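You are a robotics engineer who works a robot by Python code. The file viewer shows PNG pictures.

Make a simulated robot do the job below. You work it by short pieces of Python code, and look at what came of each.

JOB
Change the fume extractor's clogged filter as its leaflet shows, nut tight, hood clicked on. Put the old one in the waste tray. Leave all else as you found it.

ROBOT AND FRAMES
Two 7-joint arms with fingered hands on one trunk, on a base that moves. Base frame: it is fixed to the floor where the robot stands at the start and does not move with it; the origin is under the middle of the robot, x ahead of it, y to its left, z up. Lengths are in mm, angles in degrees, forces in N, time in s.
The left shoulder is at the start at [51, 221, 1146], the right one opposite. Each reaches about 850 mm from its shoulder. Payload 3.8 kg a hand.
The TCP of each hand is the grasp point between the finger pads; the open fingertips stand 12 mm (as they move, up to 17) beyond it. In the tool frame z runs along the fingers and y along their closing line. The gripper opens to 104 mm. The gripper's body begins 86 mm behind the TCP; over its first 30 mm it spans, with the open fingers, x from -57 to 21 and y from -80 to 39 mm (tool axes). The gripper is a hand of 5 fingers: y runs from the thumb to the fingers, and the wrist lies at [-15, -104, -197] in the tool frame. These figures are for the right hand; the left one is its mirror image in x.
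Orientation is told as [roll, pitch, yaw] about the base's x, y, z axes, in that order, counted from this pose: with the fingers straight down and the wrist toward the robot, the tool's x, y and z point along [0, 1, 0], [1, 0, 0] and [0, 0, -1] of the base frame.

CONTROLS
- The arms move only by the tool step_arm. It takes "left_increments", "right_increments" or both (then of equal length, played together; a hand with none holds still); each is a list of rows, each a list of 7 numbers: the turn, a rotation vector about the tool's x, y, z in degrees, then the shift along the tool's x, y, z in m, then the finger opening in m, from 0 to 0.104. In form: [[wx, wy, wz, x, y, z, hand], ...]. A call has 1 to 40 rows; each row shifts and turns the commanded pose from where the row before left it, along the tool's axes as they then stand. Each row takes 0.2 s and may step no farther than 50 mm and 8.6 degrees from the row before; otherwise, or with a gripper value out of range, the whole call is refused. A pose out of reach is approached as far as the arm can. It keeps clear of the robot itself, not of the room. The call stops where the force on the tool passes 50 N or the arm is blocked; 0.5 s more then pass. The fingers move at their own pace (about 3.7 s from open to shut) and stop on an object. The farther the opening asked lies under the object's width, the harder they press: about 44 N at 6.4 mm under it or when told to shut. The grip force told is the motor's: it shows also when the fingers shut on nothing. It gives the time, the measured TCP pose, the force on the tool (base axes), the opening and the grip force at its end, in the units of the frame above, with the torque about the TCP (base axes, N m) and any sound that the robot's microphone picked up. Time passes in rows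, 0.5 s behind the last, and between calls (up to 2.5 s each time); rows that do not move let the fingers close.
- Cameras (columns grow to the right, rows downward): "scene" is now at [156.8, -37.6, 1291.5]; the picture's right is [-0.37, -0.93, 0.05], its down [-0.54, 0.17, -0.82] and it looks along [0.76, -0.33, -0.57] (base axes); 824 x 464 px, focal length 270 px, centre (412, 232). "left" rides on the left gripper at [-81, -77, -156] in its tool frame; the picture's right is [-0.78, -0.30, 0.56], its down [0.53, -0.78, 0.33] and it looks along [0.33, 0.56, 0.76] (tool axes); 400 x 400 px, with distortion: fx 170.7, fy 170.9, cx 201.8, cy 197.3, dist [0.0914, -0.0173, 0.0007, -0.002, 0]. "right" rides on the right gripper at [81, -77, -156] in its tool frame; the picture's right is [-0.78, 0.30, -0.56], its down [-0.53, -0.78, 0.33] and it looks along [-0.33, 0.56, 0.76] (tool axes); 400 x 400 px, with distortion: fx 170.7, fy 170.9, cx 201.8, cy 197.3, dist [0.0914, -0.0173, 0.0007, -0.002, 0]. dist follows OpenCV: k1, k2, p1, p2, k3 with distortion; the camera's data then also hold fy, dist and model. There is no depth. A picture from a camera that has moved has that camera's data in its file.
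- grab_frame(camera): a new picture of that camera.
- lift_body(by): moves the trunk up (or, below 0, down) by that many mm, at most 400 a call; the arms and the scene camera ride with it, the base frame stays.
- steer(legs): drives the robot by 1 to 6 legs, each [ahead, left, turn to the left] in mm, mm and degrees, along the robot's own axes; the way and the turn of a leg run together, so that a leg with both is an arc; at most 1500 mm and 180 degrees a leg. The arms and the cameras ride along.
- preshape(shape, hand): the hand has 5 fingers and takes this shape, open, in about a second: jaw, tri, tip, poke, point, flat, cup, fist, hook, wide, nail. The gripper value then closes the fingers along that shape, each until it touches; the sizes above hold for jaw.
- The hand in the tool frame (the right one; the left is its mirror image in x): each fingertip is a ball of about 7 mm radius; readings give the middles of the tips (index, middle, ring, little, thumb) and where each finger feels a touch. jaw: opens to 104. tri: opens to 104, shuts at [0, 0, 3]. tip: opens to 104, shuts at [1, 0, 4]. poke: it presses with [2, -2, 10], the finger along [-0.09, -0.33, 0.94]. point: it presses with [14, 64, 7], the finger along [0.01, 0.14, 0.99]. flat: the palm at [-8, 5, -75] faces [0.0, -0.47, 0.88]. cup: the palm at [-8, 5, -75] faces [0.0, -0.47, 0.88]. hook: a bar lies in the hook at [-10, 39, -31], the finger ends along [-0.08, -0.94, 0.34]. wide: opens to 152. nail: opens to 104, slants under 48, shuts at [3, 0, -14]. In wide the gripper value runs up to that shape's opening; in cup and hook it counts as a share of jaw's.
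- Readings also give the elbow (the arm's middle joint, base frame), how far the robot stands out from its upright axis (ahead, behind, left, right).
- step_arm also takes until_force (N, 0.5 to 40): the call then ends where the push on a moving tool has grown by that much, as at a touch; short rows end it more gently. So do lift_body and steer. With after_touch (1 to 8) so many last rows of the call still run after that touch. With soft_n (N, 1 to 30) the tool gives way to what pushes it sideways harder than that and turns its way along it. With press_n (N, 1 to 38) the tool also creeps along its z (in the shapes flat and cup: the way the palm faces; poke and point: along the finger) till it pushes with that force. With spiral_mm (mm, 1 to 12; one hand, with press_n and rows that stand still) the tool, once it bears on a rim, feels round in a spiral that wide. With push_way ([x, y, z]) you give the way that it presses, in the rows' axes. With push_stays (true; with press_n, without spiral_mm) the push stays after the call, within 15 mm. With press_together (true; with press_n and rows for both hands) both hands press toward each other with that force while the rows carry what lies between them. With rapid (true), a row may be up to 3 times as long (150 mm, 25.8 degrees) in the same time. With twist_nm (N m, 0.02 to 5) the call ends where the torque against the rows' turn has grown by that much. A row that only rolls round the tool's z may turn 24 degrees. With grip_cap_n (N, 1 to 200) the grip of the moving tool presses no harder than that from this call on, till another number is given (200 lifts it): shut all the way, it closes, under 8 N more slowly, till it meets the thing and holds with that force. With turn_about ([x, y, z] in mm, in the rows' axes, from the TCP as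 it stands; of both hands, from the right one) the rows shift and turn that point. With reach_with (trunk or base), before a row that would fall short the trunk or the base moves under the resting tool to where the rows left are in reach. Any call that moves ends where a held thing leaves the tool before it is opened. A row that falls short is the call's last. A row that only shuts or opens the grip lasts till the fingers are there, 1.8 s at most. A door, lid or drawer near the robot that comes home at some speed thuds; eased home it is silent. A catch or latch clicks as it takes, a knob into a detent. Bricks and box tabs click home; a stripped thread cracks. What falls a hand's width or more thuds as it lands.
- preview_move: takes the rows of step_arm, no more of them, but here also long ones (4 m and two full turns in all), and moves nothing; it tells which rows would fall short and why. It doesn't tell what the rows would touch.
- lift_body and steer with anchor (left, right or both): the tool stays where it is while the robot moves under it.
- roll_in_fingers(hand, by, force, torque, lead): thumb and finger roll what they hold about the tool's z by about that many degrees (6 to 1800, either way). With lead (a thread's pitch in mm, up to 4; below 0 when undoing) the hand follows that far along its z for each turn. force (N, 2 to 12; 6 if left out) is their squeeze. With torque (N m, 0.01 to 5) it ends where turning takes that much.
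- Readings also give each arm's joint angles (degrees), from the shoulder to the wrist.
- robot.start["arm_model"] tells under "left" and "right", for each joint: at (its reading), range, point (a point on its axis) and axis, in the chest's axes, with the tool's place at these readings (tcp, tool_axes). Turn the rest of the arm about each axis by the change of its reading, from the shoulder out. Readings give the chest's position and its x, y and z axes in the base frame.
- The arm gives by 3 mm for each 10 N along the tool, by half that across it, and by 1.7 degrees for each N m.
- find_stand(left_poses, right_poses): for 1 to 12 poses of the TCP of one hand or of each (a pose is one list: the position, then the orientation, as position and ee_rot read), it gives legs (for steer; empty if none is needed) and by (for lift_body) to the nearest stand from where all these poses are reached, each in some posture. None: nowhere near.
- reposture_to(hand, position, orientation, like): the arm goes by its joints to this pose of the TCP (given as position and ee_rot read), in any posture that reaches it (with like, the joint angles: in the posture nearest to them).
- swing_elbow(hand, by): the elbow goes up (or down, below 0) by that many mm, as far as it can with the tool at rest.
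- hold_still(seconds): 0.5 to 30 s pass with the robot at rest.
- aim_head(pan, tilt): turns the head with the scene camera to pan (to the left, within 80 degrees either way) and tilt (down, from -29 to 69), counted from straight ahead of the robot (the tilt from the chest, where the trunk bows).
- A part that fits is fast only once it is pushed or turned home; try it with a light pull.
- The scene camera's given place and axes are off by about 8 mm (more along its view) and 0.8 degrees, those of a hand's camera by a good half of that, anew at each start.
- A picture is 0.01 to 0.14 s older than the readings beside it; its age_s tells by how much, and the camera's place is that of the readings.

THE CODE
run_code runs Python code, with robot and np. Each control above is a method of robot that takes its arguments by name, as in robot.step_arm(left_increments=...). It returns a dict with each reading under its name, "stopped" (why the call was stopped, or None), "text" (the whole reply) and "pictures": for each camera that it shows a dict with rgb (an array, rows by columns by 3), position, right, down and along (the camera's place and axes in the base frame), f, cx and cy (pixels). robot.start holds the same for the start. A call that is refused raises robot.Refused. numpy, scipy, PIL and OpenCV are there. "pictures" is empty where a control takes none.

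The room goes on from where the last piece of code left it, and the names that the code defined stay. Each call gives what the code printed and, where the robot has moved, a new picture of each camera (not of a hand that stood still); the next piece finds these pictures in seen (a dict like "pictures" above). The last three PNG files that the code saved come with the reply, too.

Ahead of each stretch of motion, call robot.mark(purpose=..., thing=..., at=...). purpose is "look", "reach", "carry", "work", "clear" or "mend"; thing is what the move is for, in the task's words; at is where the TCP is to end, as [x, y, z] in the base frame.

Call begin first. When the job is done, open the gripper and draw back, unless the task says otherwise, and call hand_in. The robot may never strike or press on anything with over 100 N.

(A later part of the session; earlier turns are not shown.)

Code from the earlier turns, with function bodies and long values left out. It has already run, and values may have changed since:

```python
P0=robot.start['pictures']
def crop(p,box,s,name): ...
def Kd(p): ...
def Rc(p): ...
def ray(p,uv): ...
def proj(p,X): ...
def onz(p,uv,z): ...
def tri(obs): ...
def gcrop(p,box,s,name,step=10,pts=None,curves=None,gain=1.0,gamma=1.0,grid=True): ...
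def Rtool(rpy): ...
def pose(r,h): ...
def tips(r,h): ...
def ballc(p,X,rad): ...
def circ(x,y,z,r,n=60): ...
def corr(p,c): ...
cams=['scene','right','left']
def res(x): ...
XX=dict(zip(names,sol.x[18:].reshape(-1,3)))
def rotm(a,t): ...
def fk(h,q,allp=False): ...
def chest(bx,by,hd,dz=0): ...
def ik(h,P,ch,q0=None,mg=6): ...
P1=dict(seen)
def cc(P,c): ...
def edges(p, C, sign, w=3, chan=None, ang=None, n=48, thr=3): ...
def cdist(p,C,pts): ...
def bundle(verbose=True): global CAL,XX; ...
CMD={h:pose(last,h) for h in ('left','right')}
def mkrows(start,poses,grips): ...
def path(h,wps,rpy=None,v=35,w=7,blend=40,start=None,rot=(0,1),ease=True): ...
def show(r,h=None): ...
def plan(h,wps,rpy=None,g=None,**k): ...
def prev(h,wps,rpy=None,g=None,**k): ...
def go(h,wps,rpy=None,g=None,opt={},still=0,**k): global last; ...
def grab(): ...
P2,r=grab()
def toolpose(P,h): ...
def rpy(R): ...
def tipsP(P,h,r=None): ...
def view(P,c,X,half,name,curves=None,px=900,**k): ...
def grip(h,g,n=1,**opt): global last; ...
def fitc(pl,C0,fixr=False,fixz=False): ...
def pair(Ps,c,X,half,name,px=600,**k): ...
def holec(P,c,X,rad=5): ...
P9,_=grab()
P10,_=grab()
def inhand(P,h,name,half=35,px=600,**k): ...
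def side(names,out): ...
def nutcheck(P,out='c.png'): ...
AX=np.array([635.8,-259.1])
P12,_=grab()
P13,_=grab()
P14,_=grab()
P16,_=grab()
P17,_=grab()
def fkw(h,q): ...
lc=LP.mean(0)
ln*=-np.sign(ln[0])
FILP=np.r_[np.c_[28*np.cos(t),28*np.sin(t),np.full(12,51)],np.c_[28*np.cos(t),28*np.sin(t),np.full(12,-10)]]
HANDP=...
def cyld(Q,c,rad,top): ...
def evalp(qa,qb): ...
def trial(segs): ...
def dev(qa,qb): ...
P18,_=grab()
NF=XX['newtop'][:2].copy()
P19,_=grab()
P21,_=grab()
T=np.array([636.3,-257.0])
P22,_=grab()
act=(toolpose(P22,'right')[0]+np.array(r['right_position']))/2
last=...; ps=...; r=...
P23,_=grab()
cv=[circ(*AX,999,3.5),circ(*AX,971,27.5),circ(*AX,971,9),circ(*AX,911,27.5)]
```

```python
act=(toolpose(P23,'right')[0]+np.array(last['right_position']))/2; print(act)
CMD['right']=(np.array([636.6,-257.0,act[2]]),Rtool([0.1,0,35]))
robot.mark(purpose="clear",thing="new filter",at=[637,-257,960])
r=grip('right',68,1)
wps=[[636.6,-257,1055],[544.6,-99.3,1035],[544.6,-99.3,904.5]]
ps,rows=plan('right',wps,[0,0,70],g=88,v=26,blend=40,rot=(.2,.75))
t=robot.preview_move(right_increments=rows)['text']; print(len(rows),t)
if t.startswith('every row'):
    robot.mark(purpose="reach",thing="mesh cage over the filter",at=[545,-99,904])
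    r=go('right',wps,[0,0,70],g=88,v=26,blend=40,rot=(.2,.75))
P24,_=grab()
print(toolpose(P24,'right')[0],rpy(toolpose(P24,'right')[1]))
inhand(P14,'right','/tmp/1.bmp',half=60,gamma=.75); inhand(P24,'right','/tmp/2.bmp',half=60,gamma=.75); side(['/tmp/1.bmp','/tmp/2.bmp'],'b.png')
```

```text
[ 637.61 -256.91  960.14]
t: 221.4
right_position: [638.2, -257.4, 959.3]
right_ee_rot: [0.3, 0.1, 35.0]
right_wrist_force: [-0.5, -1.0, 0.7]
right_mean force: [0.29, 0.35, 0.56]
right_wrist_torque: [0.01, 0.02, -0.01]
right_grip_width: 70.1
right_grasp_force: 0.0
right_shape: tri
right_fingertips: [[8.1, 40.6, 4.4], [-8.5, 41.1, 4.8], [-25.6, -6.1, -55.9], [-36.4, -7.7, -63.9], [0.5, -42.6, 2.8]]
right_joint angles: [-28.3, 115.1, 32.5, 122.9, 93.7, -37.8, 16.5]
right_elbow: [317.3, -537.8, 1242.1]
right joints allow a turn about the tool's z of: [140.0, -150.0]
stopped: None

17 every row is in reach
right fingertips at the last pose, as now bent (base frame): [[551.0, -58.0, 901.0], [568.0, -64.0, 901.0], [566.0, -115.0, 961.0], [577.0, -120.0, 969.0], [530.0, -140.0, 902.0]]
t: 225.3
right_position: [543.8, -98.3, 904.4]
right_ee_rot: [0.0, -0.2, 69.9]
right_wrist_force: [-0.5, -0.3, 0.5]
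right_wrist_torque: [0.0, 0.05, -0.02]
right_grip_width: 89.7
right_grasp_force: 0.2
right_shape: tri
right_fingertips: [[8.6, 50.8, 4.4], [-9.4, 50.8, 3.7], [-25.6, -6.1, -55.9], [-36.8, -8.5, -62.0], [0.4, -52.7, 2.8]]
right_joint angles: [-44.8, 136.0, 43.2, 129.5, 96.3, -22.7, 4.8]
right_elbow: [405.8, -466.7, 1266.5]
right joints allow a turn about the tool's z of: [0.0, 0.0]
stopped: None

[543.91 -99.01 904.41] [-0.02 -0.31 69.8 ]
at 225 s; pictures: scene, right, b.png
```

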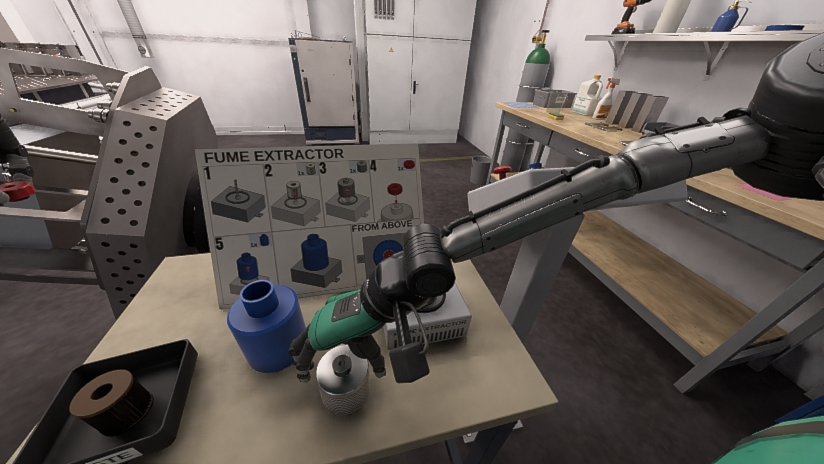

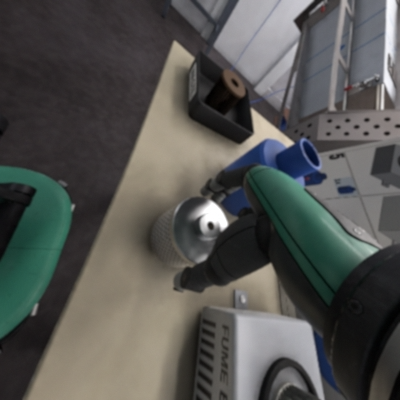

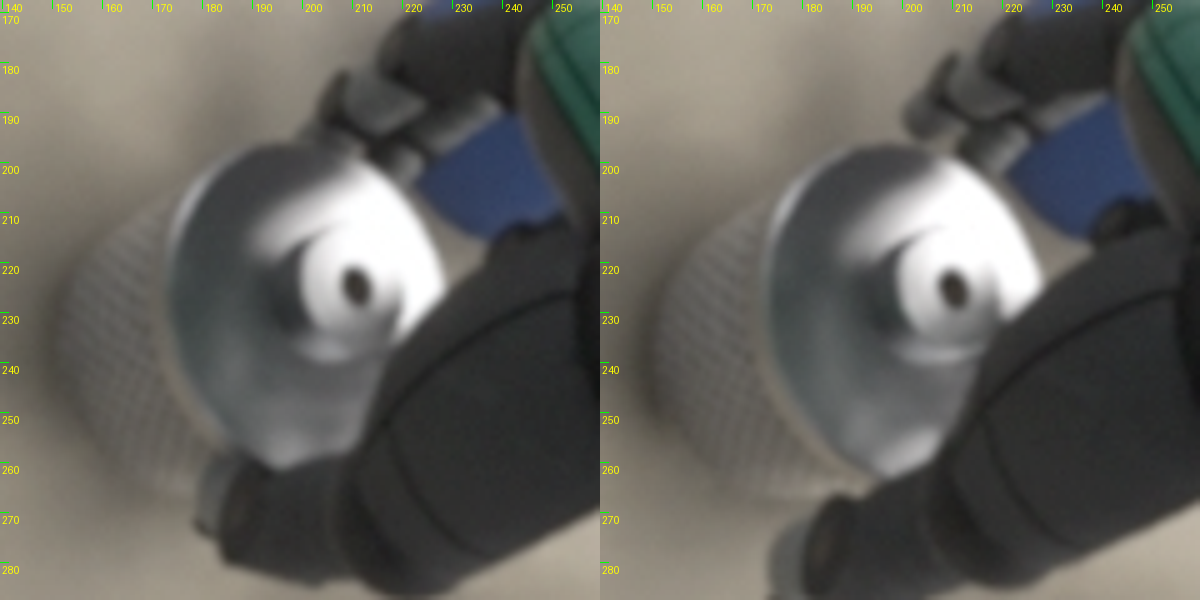

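```python
r=grip('right',0,1,grip_cap_n=14)
P25,_=grab()
if 61<r['right_grip_width']<68 and r['right_grasp_force']>10:
    wps=[[544.6,-99.3,1085],[*AX,1092],[*AX,1040]]
    ps,rows=plan('right',wps,[0,0,35],v=24,blend=55,rot=(.3,.85))
    t=robot.preview_move(right_increments=rows)['text']; print(t)
    print([(round(np.linalg.norm(p[:2]-AX)),round(p[2]-54)) for p,R in ps[-8:]])
    if t.startswith('every row'):
        robot.mark(purpose="carry",thing="mesh cage over the filter",at=[636,-259,965])
        r=go('right',wps,[0,0,35],v=24,blend=55,rot=(.3,.85))
P26,_=grab()
print(toolpose(P26,'right')[0],rpy(toolpose(P26,'right')[1]))
cv=[circ(*AX,1061,4.5),circ(*AX,1049,35),circ(*AX,986,35),circ(*AX,911,27.5)]
for c,n,hf in zip(cams[:2],'ab',(55,60)):
    view(P26,c,[635,-258,1000],hf,n+'.png',curves=cv,gamma=.75,step=10)
inhand(P13,'right','/tmp/1.bmp',half=60,gamma=.75); inhand(P26,'right','/tmp/2.bmp',half=60,gamma=.75); side(['/tmp/1.bmp','/tmp/2.bmp'],'c.png')
def darkc(p,uv,rad=6):
    u,v=uv; a=p['rgb'].astype(float).mean(2); V,U=np.mgrid[:a.shape[0],:a.shape[1]]
    for _ in range(4):
        d=np.hypot(U-u,V-v); m=d<rad; ring=np.percentile(a[(d<rad+1)&~m],20); lo=a[m].min(); w=np.clip((ring+lo)/2-a,0,None)*m
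        u,v=(w*U).sum()/w.sum(),(w*V).sum()/w.sum()
    return np.array([u,v])
for P in (P13,P14,P24,P25,P26): print(darkc(P['right'],(210.5,224.5)))
```

```text
t: 227.3
right_position: [545.5, -99.9, 903.5]
right_ee_rot: [0.0, -0.2, 69.8]
right_wrist_force: [-0.3, -0.5, 0.2]
right_mean force: [0.19, 0.03, -0.08]
right_wrist_torque: [0.02, -0.04, 0.03]
right_grip_width: 63.6
right_grasp_force: 14.0
right_shape: tri
right_fingertips: [[8.9, 38.3, 4.0], [-8.5, 38.2, 4.3], [-25.4, -6.5, -61.3], [-36.0, -7.0, -67.1], [0.2, -41.8, 2.5]]
right_touch: [[8.3, 32.7, 4.5], [-7.9, 34.0, 4.2], -, -, [0.0, -36.4, 2.7]]
right_joint angles: [-44.8, 136.0, 43.1, 129.4, 96.2, -22.5, 4.9]
right_elbow: [408.5, -464.4, 1262.7]
right joints allow a turn about the tool's z of: [0.0, 0.0]
stopped: None

every row is in reach
right fingertips at the last pose, as now bent (base frame): [[662.0, -230.0, 1036.0], [672.0, -245.0, 1036.0], [645.0, -284.0, 1101.0], [651.0, -293.0, 1107.0], [602.0, -283.0, 1037.0]]
[(89, 1035), (66, 1035), (44, 1036), (22, 1037), (3, 1027), (0, 1005), (0, 992), (0, 986)]
t: 232.2
right_position: [635.9, -259.4, 1039.8]
right_ee_rot: [0.1, -0.3, 35.1]
right_wrist_force: [0.6, 0.0, -1.6]
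right_wrist_torque: [-0.02, 0.03, -0.01]
right_grip_width: 63.2
right_grasp_force: 14.1
right_shape: tri
right_fingertips: [[8.9, 38.3, 4.0], [-8.5, 38.2, 4.3], [-24.9, -5.1, -64.8], [-36.7, -6.3, -70.0], [0.2, -41.8, 2.5]]
right_touch: [[9.3, 33.1, 4.1], [-7.3, 34.3, 4.6], -, -, [-0.2, -36.9, 2.6]]
right_joint angles: [-24.0, 112.3, 42.4, 120.7, 103.3, -50.6, 11.5]
right_elbow: [300.7, -539.9, 1241.6]
right joints allow a turn about the tool's z of: [130.0, -140.0]
stopped: None

[ 636.28 -257.67 1039.5 ] [ 0.09 -0.42 35.08]
[210.66 225.37]
[210.85 225.15]
[210.35 225.7 ]
[209.85 227.3 ]
[210.22 227.2 ]
at 232 s; pictures: scene, right, a.png, b.png, c.png
```

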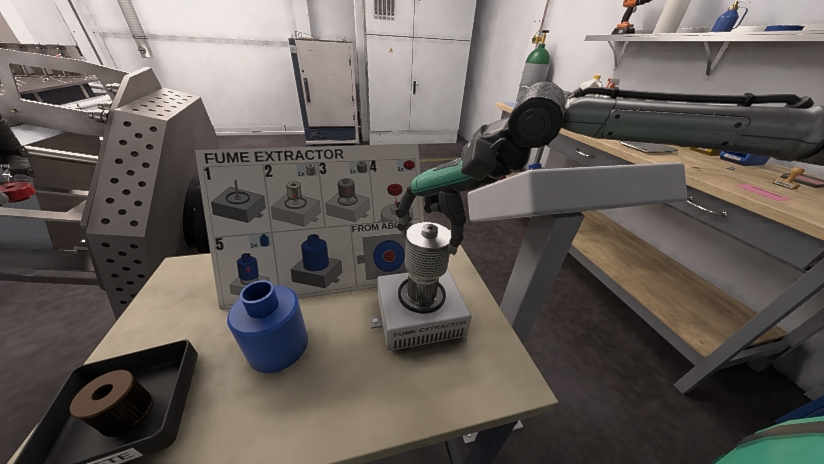

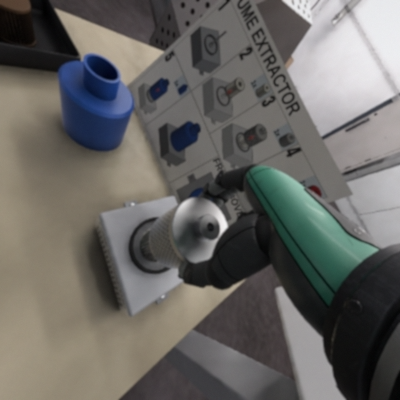

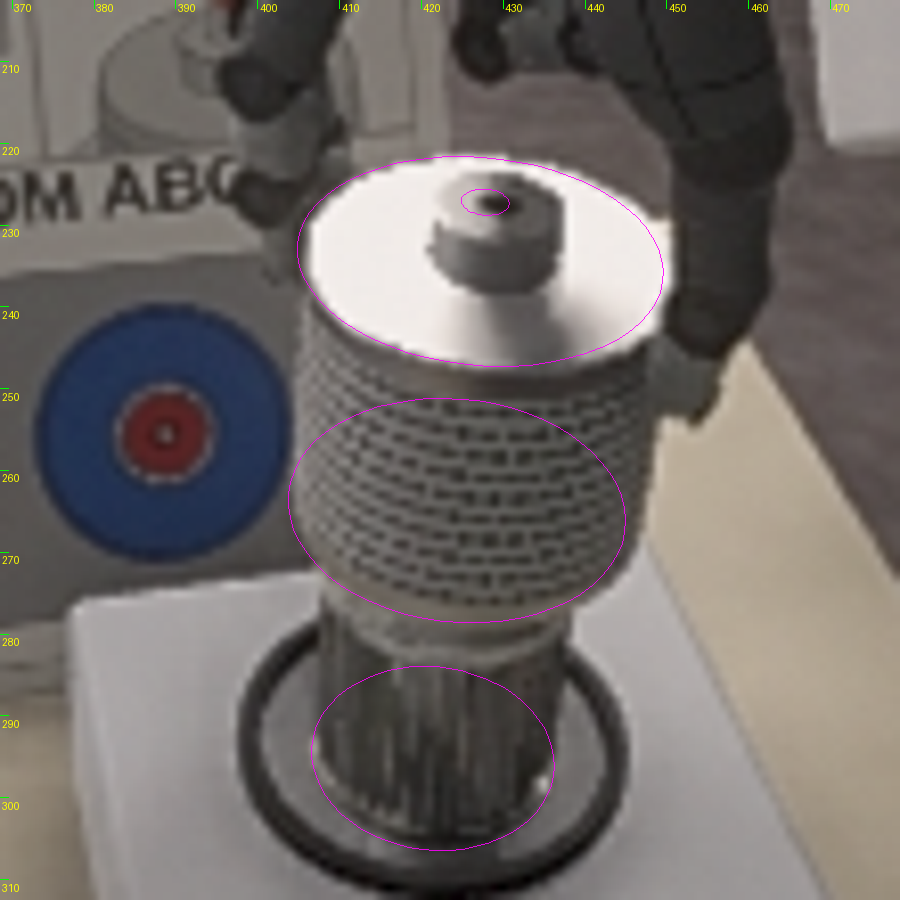

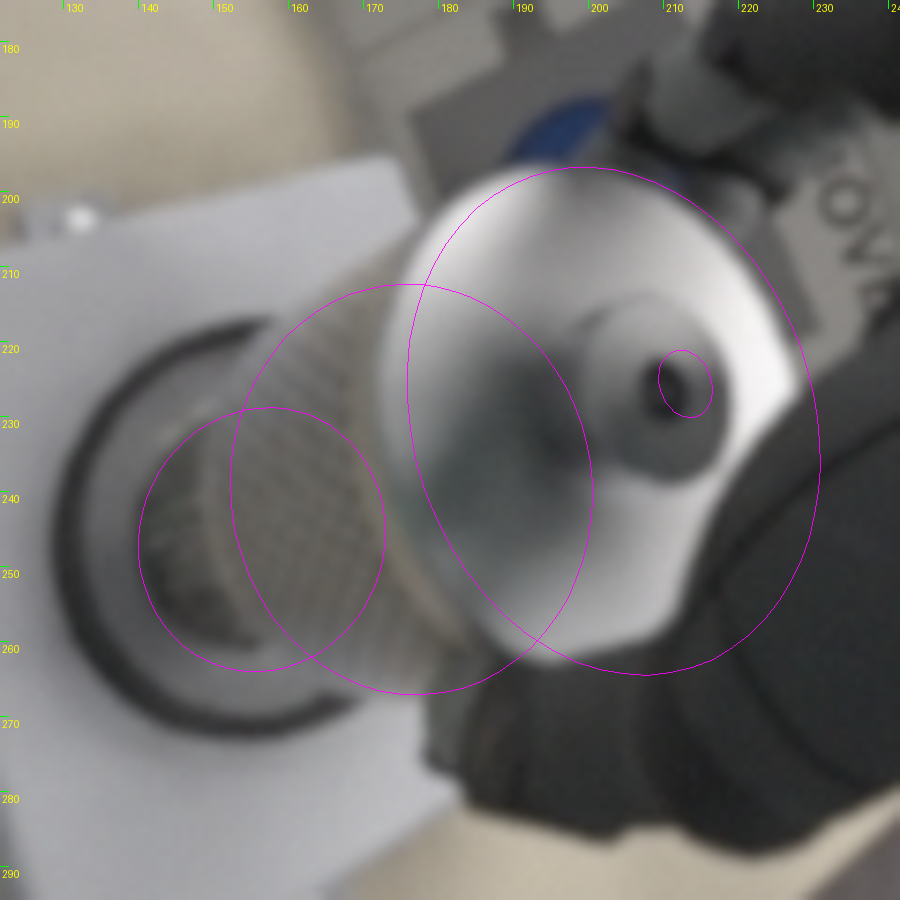

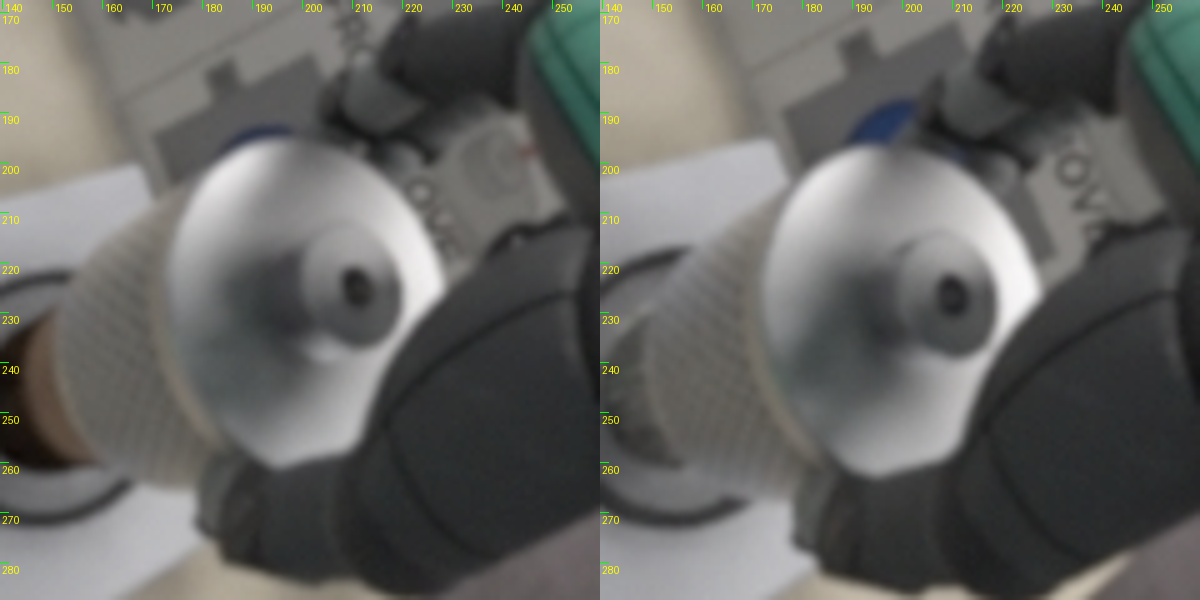

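```python
T=np.array([636.2,-258.0])
ps=path('right',[[*T,1034]],v=7,ease=False); ps+=path('right',[[*T,998]],v=5,start=ps[-1],ease=False); ps+=path('right',[[*T,959]],v=2.2,start=ps[-1],ease=False)
r=robot.step_arm(right_increments=mkrows(CMD['right'],ps,[0]*len(ps)),until_force=4); last=r; show(r,'right')
CMD['right']=pose(r,'right') if r['stopped'] else ps[-1]
P27,_=grab()
print(toolpose(P27,'right')[0],rpy(toolpose(P27,'right')[1]))
cv=[circ(*AX,999,3.5),circ(*AX,974.5,35)]
for c,n,hf in zip(cams[:2],'ab',(40,55)): pair([P12,P27],c,[635,-259,965],hf,n+'.png',curves=cv,gamma=.75,step=10,px=700)
```

```text
t: 235.6
right_position: [636.3, -259.4, 992.2]
right_ee_rot: [0.1, -0.2, 35.1]
right_wrist_force: [0.7, -0.3, -0.6]
right_wrist_torque: [0.0, 0.01, -0.01]
right_grip_width: 63.1
right_grasp_force: 14.3
right_shape: tri
right_fingertips: [[8.9, 38.3, 4.0], [-8.5, 38.2, 4.3], [-24.9, -5.1, -64.8], [-36.7, -6.3, -70.0], [0.2, -41.8, 2.5]]
right_touch: [[8.6, 33.1, 3.8], [-7.3, 34.2, 4.1], -, -, [0.3, -37.0, 2.7]]
right_joint angles: [-27.8, 112.5, 38.3, 122.6, 96.8, -44.0, 14.1]
right_elbow: [311.7, -543.3, 1236.7]
right joints allow a turn about the tool's z of: [140.0, -150.0]
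stopped in row 15 (right hand): the force on the tool changed by as much as was asked; the commanded pose now lies on the row's line, as far along as the tool got
stopped: stopped in row 15 (right hand): the force on the tool changed by as much as was asked; the commanded pose now lies on the row's line, as far along as the tool got

[ 637.05 -256.91  992.6 ] [ 0.   -0.33 35.18]
at 236 s; pictures: scene, right, a.png, b.png
```

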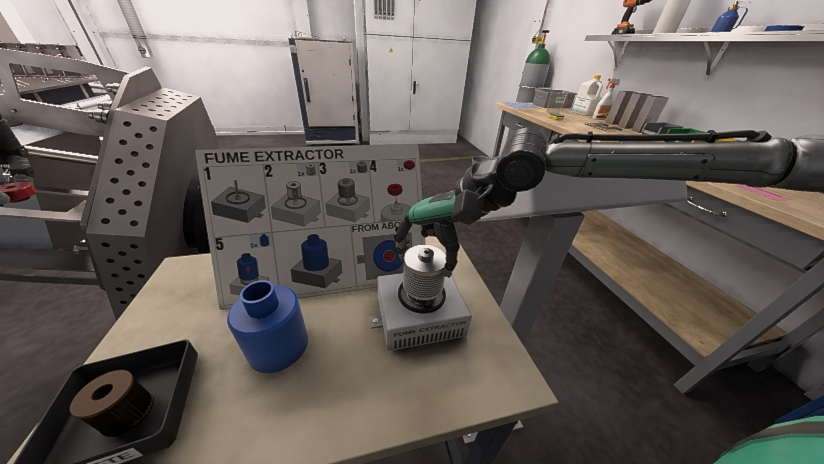

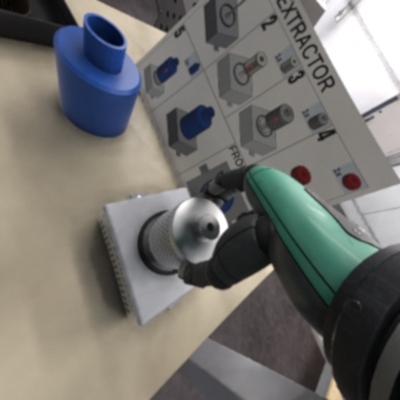

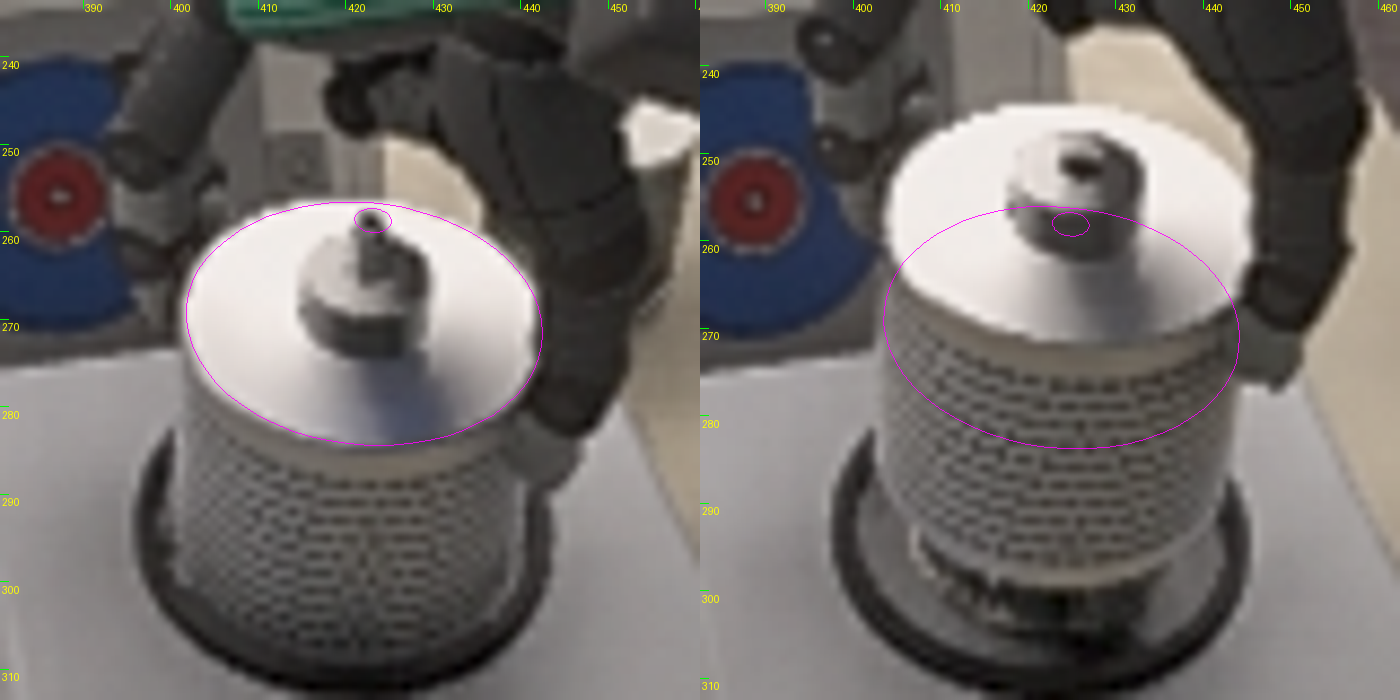

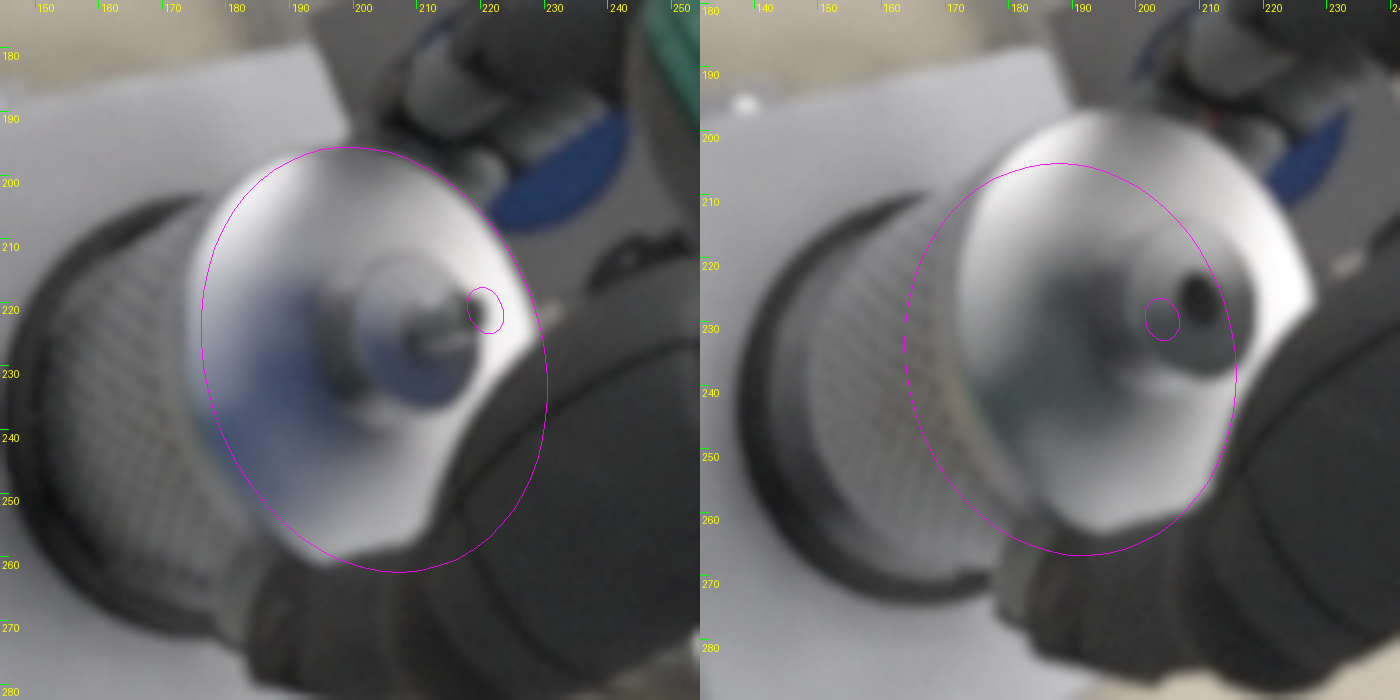

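```python
robot.mark(purpose="work",thing="mesh cage over the filter",at=[637,-258,965])
r=robot.step_arm(right_increments=[[0,0,0,0,0,0,0]]*3,press_n=6,spiral_mm=4); last=r; show(r,'right')
CMD['right']=pose(r,'right')
P28,_=grab()
print(toolpose(P28,'right')[0],rpy(toolpose(P28,'right')[1]))
for c,n,hf in zip(cams[:2],'ab',(40,55)): pair([P12,P28],c,[635,-259,965],hf,n+'.png',curves=cv,gamma=.75,step=10,px=700)
```

```text
t: 243.6
right_position: [639.0, -259.8, 964.0]
right_ee_rot: [0.0, 0.3, 35.2]
right_wrist_force: [-0.2, 0.5, 0.8]
right_mean force: [0.06, -0.05, 1.53]
right_wrist_torque: [0.07, 0.01, 0.02]
right_grip_width: 63.1
right_grasp_force: 14.6
right_shape: tri
right_fingertips: [[8.9, 38.3, 4.0], [-8.5, 38.2, 4.3], [-25.9, -4.2, -64.6], [-37.9, -4.3, -70.0], [0.2, -41.8, 2.5]]
right_touch: [[9.0, 33.0, 3.8], [-7.1, 33.4, 3.9], -, -, [0.0, -36.9, 3.3]]
right_joint angles: [-30.6, 113.7, 36.0, 122.3, 93.7, -40.1, 15.4]
right_elbow: [315.6, -538.0, 1233.7]
right joints allow a turn about the tool's z of: [140.0, -150.0]
the right tool went since the first touch: [2.0, -0.9, -27.5]
stopped in row 3 (right hand): it sank and bears again, or is held from two sides; the commanded pose is now the measured one
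stopped: stopped in row 3 (right hand): it sank and bears again, or is held from two sides; the commanded pose is now the measured one

[ 638.66 -258.97  964.49] [ 0.06  0.14 35.26]
at 244 s; pictures: scene, right, a.png, b.png
```

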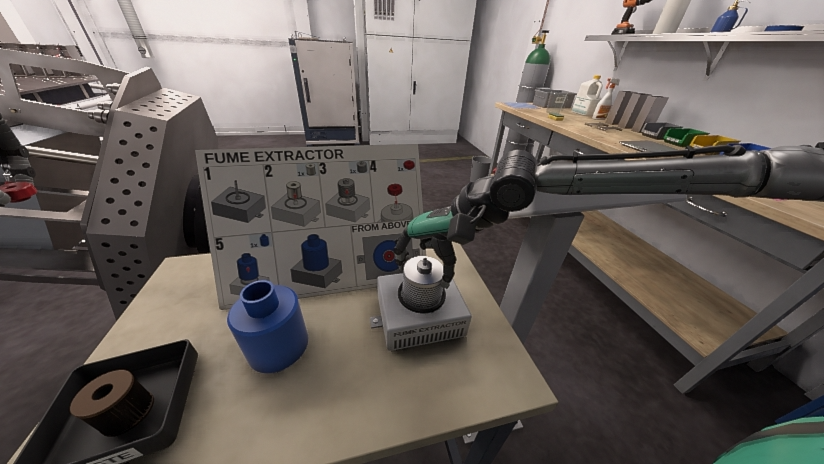

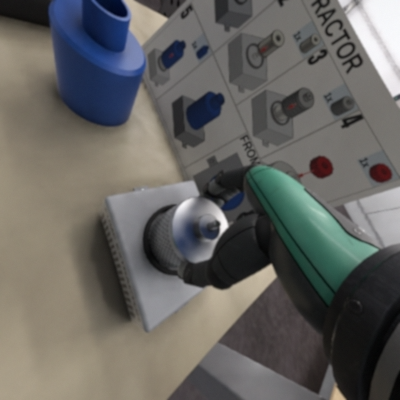

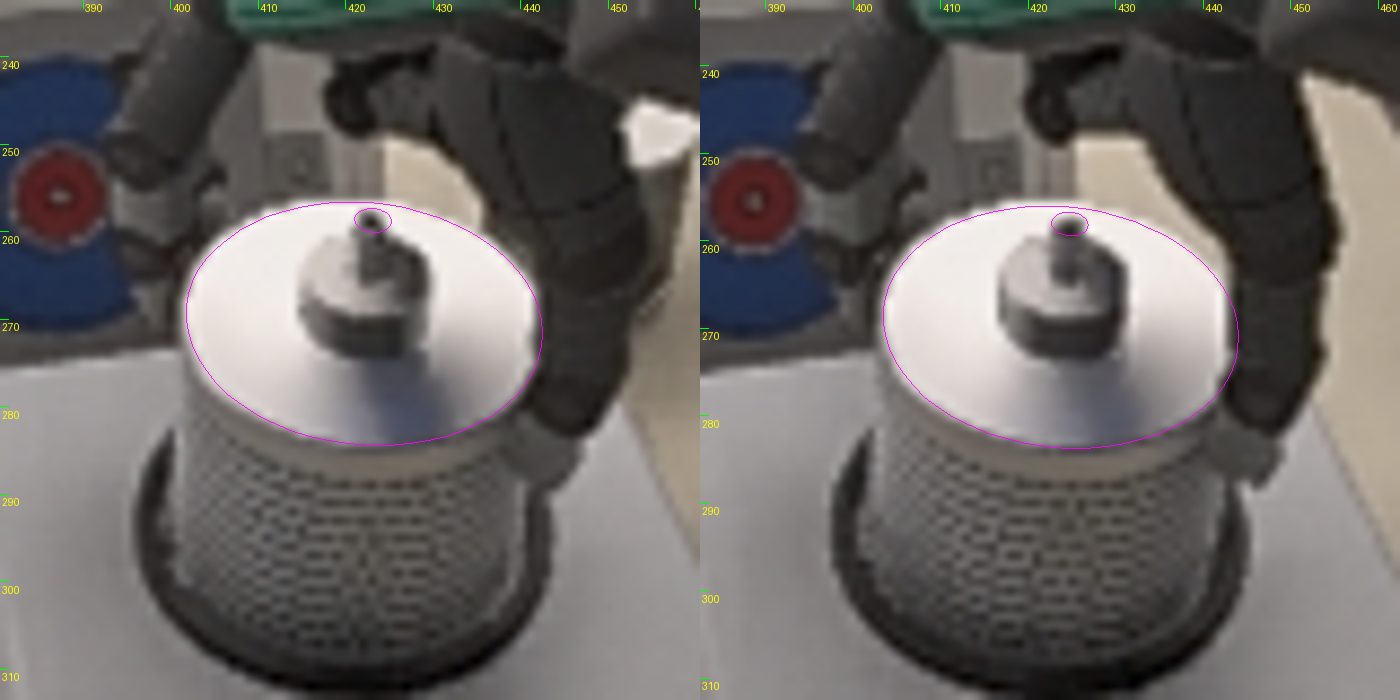

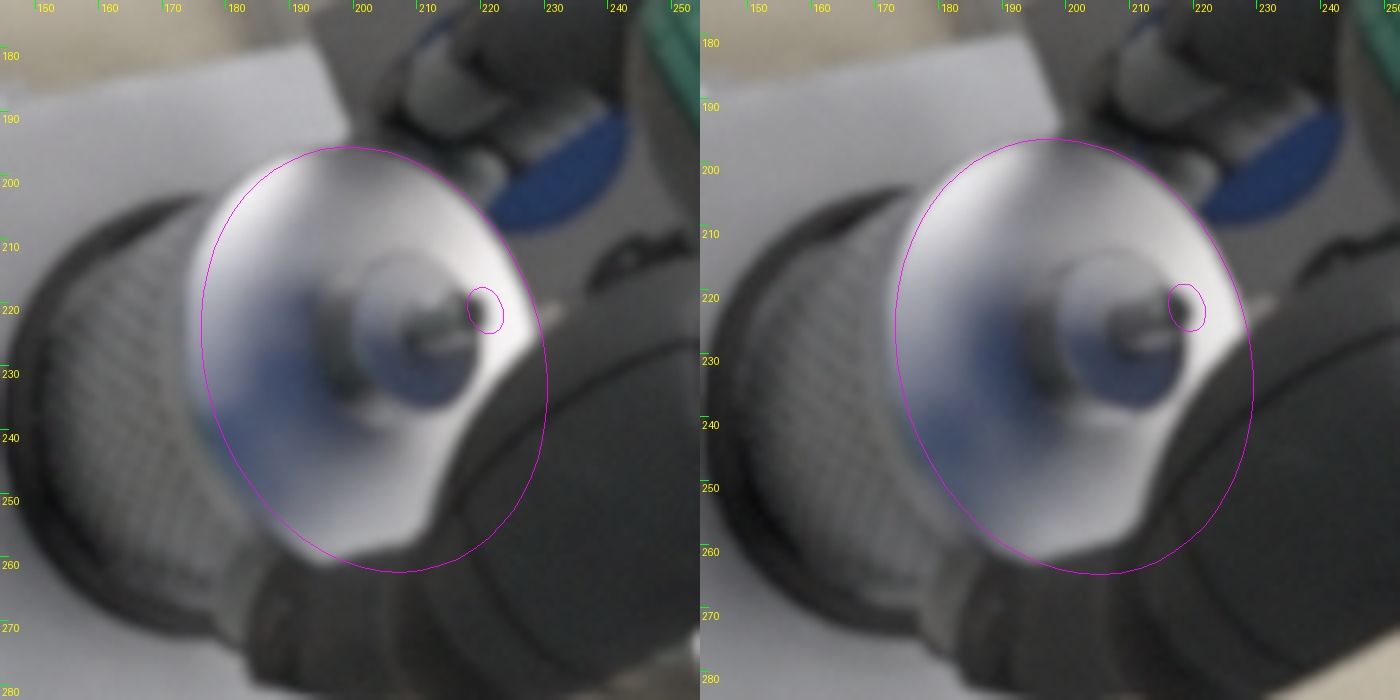

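```python
s0,s1=cc(P0,'scene'),cc(P1,'scene')
print(tri([(s0,(455.5,168)),(s1,(466.5,192))]),tri([(s0,(457.5,191)),(s1,(468.5,221.5))]))
print(tri([(s0,(499,141)),(cc(P17,'scene'),(531,170))]),tri([(s0,(501,172.5)),(cc(P17,'scene'),(533,216))]),tri([(s0,(626.5,167)),(cc(P17,'scene'),(685,201))]))
gcrop(P17['scene'],(450,150,700,240),5,'a.png',step=10,grid=False)
gcrop(P18['right'],(150,250,400,400),5,'b.png',step=10,grid=False)
nutcheck(P28)
for P in (P9,P10,P19,P28):
    p,R=toolpose(P,'left'); print(holec(P,'left',p,6))
```

```text
(array([ 876.6, -486.7,  977.3]), [1.4, 1.4]) (array([ 807.2, -461.6,  931.7]), [0.1, 0.1])
(array([ 648.1, -446.4, 1129.9]), [2.1, 2.1]) (array([ 591.7, -422. , 1080.1]), [0.2, 0.2]) (array([ 570.2, -789.8, 1064.7]), [1.2, 1.2])
(np.float64(201.60054587075183), np.float64(224.3747138580736))
(np.float64(201.02398800599698), np.float64(224.65976386806597))
(np.float64(201.0735356536502), np.float64(224.76368845500846))
(np.float64(201.3910357105456), np.float64(224.99350717352598))
at 244 s; pictures: a.png, b.png, c.png
```

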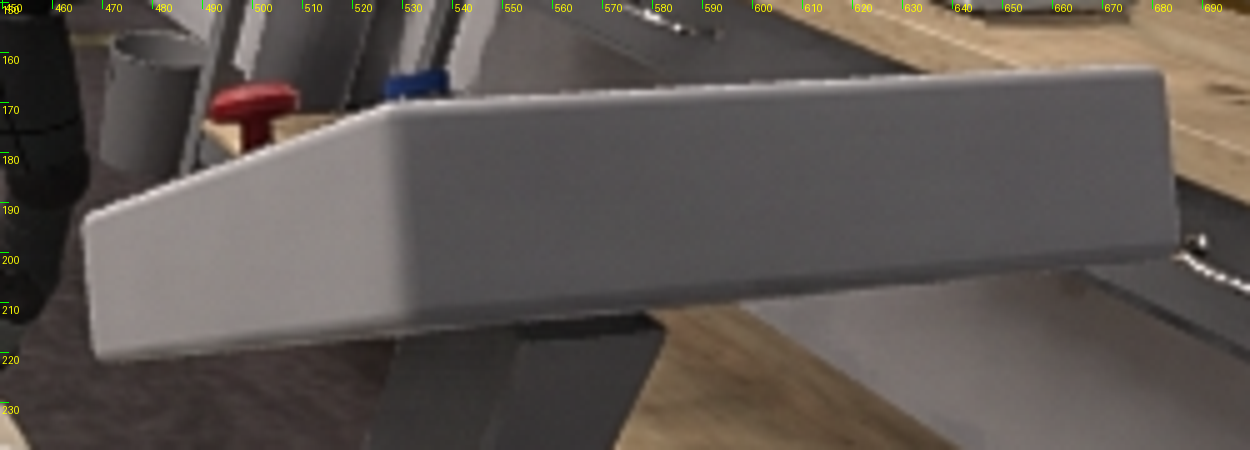

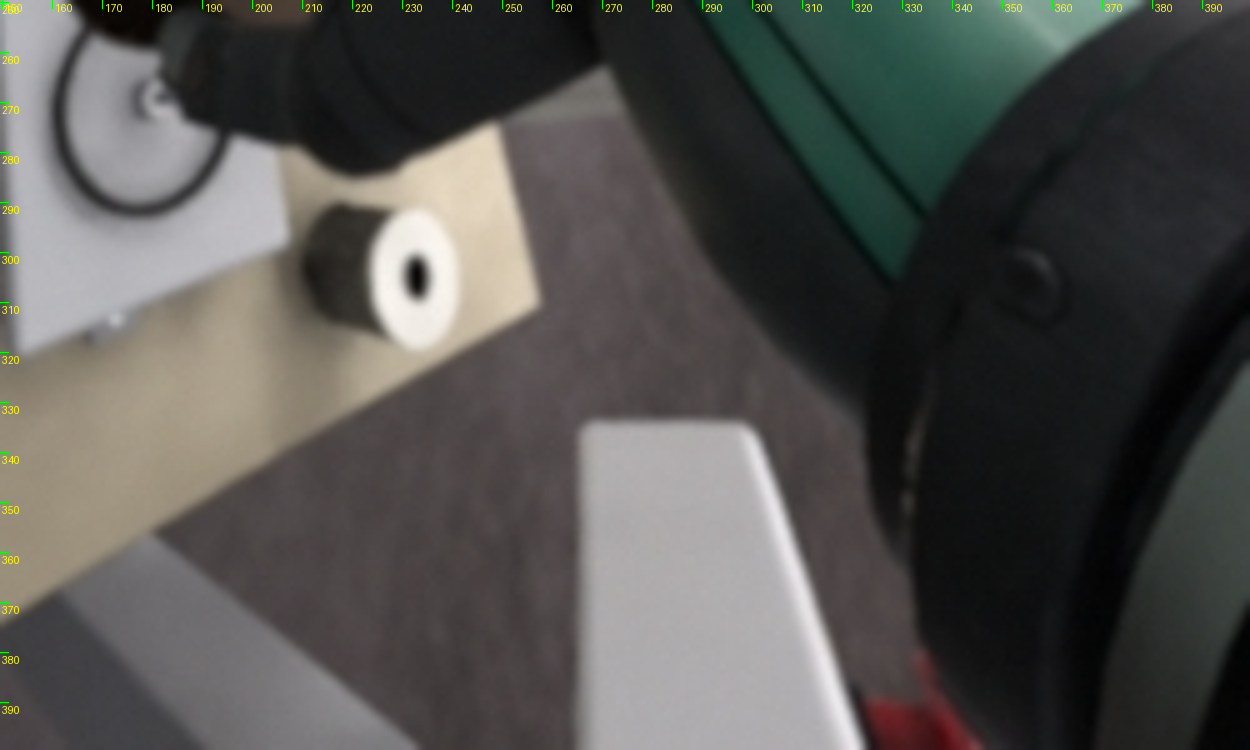

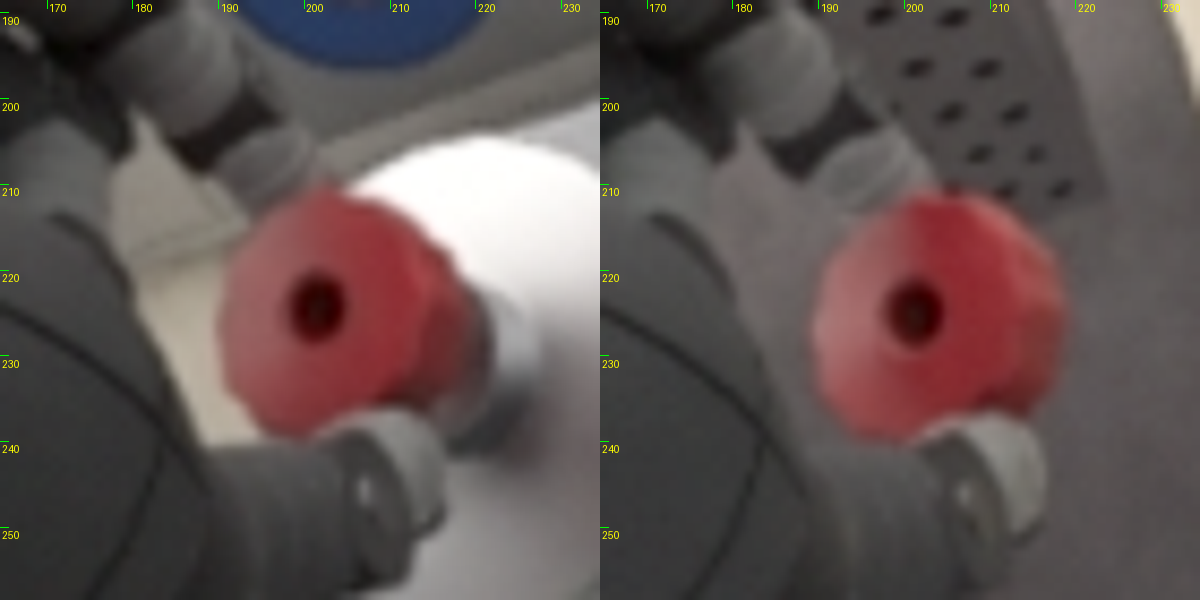

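```python
gcrop(P2['left'],(130,0,330,150),6,'a.png',step=10,grid=False)
gcrop(P1['right'],(170,130,330,300),6,'b.png',step=10,grid=False)
s=cc(P17,'scene'); l=cc(P2,'left')
print(tri([(s,(533,216)),(l,(251,86))]),tri([(s,(466.5,192)),(l,(173,132))]),tri([(s,(468.5,221.5)),(l,(200,147))]))
```

```text
(array([ 632.6, -468.5, 1047.4]), [1.5, 1.5]) (array([ 847.7, -468.1,  994.7]), [0.1, 0.1]) (array([ 808.6, -463.1,  931.2]), [0.6, 0.6])
at 244 s; pictures: a.png, b.png
```

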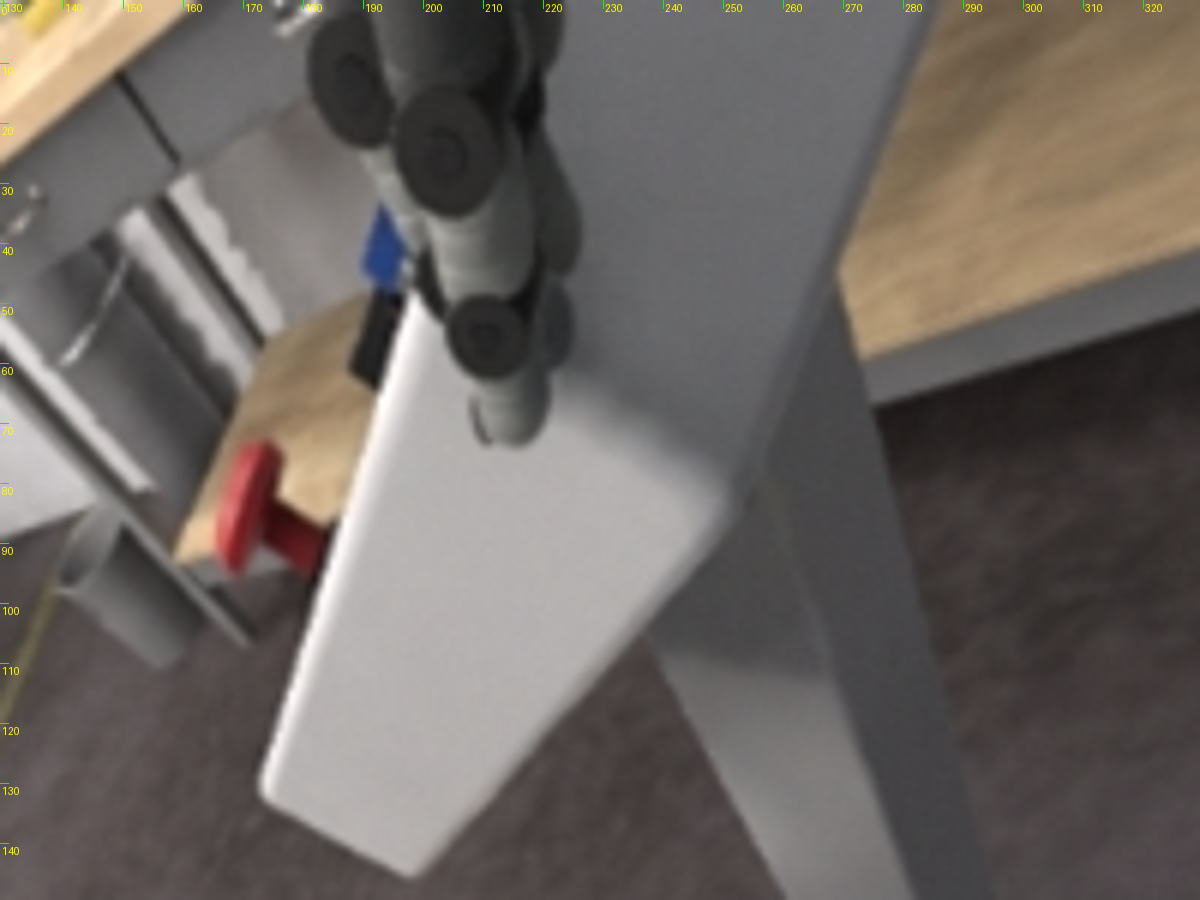

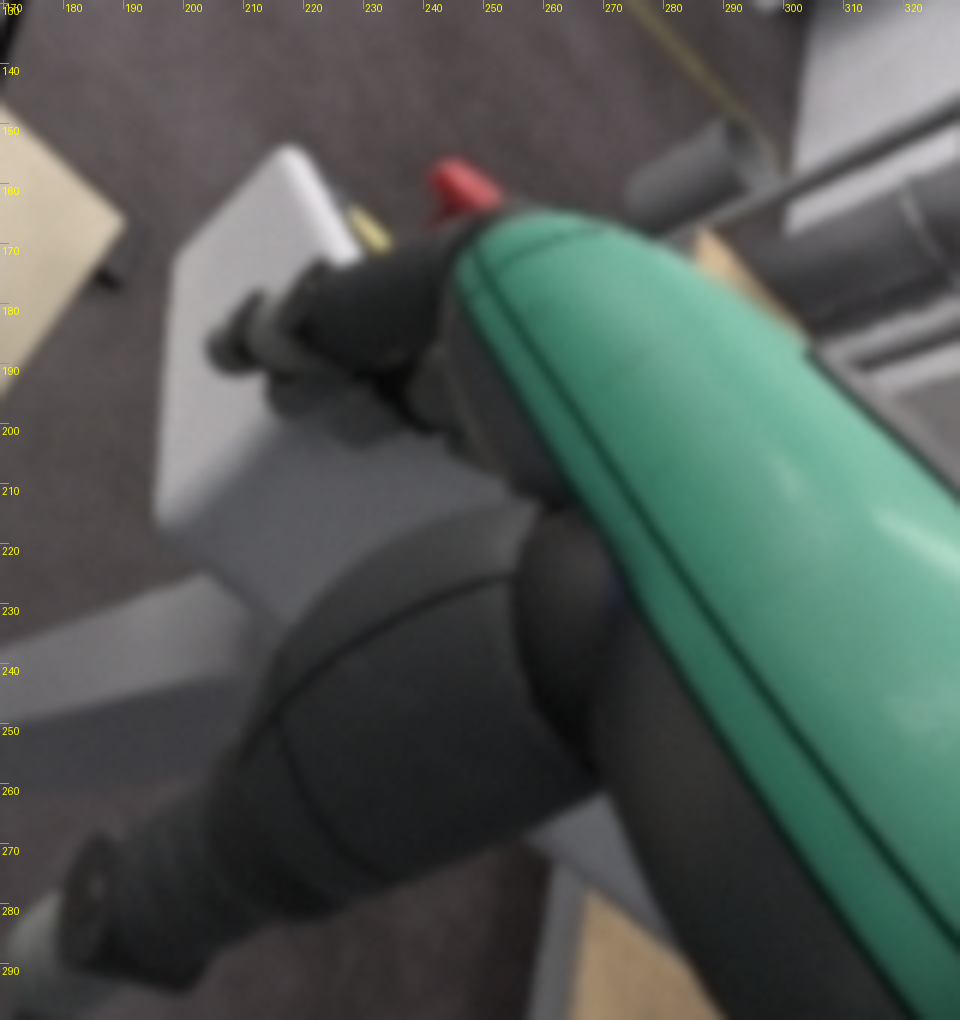

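```python
CMD['right']=(np.array([638.8,-259.4,964.2]),Rtool([0,.2,35.2]))
pl=np.mean([toolpose(P,'left')[0] for P in (P24,P25,P26,P27,P28)],axis=0); print(pl,rpy(toolpose(P28,'left')[1]))
CMD['left']=(pl,toolpose(P28,'left')[1])
psr=path('right',[[638.8,-259.4,1055],[490,-450,1010]],[0,0,45],v=26,blend=35,rot=(.3,1))
psl=path('left',[[640,-245,1085],[636.5,-258.5,1028]],[-.6,0,-5],v=27,blend=45)
n=max(len(psr),len(psl)); psr+= [psr[-1]]*(n-len(psr)); psl=[CMD['left']]*(n-len(psl))+psl
rr=mkrows(CMD['right'],psr,[86]*n); rl=mkrows(CMD['left'],psl,[0]*n)
print(n,[round(np.linalg.norm(a[0]-b[0])) for a,b in zip(psr,psl)])
t=robot.preview_move(right_increments=rr,left_increments=rl)['text']; print(t)
if t.startswith('every row'):
    robot.mark(purpose="clear",thing="mesh cage over the filter",at=[490,-450,1010])
    r=grip('right',86,1)
    robot.mark(purpose="carry",thing="nut",at=[636,-258,1008])
    r=robot.step_arm(right_increments=rr,left_increments=rl); last=r; show(r)
    CMD['right'],CMD['left']=psr[-1],psl[-1]
P29,_=grab()
print(toolpose(P29,'left')[0],rpy(toolpose(P29,'left')[1]))
cv=[circ(*AX,999,3.5),circ(*AX,974.5,35),circ(*AX,1030,15.3),circ(*AX,1030,4.3)]
for c,n,hf in zip(cams,'abc',(35,35,40)): view(P29,c,[635,-259,1010],hf,n+'.png',curves=cv,gamma=.75,step=5)
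```

```text
[ 781.91  241.92 1123.9 ] [-0.26  0.08 -0.08]
23 [529, 497, 466, 445, 439, 436, 432, 429, 426, 424, 421, 419, 417, 406, 386, 361, 336, 311, 286, 263, 249, 244, 242]
every row is in reach
left fingertips at the last pose, as now bent (base frame): [[655.0, -259.0, 1021.0], [635.0, -248.0, 1084.0], [635.0, -232.0, 1091.0], [635.0, -219.0, 1096.0], [615.0, -255.0, 1022.0]]
right fingertips at the last pose, as now bent (base frame): [[510.0, -417.0, 1005.0], [523.0, -429.0, 1005.0], [506.0, -471.0, 1074.0], [513.0, -480.0, 1079.0], [460.0, -480.0, 1006.0]]
t: 245.2
right_position: [638.1, -258.1, 965.0]
right_ee_rot: [0.1, 0.4, 35.2]
right_wrist_force: [0.4, 0.4, 1.0]
right_mean force: [-0.02, -0.24, 0.88]
right_wrist_torque: [0.01, 0.03, 0.0]
right_grip_width: 85.1
right_grasp_force: 0.0
right_shape: tri
right_fingertips: [[9.5, 50.4, 4.5], [-9.3, 50.5, 4.2], [-24.9, -7.1, -57.7], [-36.7, -7.7, -63.0], [-0.3, -50.6, 2.9]]
right_joint angles: [-30.6, 113.8, 36.0, 122.3, 93.6, -40.1, 15.4]
right_elbow: [316.1, -539.8, 1235.8]
right joints allow a turn about the tool's z of: [140.0, -150.0]
stopped: None

t: 250.2
left_position: [637.0, -258.0, 1024.6]
left_ee_rot: [-0.4, 0.1, -4.7]
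left_wrist_force: [-0.4, 0.0, -0.3]
left_wrist_torque: [0.0, 0.0, -0.04]
left_grip_width: 25.3
left_grasp_force: 9.0
left_shape: tip
left_fingertips: [[0.0, 18.6, 4.3], [8.7, -2.2, -58.6], [25.1, -4.0, -66.4], [36.9, -4.2, -71.1], [-0.2, -20.9, 2.7]]
left_touch: [[0.9, 15.2, 4.3], -, -, -, [-1.6, -15.9, 2.8]]
left_joint angles: [111.4, -8.4, -89.6, 79.2, 66.4, -86.2, 84.0]
left_elbow: [490.1, 93.3, 1212.0]
right_position: [490.8, -449.6, 1008.6]
right_ee_rot: [-0.1, 0.0, 44.8]
right_wrist_force: [-0.4, 0.1, -0.1]
right_wrist_torque: [0.03, 0.02, 0.01]
right_grip_width: 85.2
right_grasp_force: 0.0
right_shape: tri
right_fingertips: [[9.5, 50.4, 4.5], [-9.3, 50.5, 4.2], [-25.7, -6.9, -54.6], [-35.6, -7.4, -61.1], [-0.3, -50.6, 2.9]]
right_joint angles: [-17.6, 54.9, 58.6, 125.5, 98.7, -98.0, -29.8]
right_elbow: [165.4, -528.6, 1003.8]
left joints allow a turn about the tool's z of: [120.0, -30.0]
right joints allow a turn about the tool's z of: [50.0, -160.0]
stopped: None

[ 637.08 -259.88 1025.99] [-0.57  0.04 -4.85]
at 250 s; pictures: scene, right, left, a.png, b.png, c.png
```

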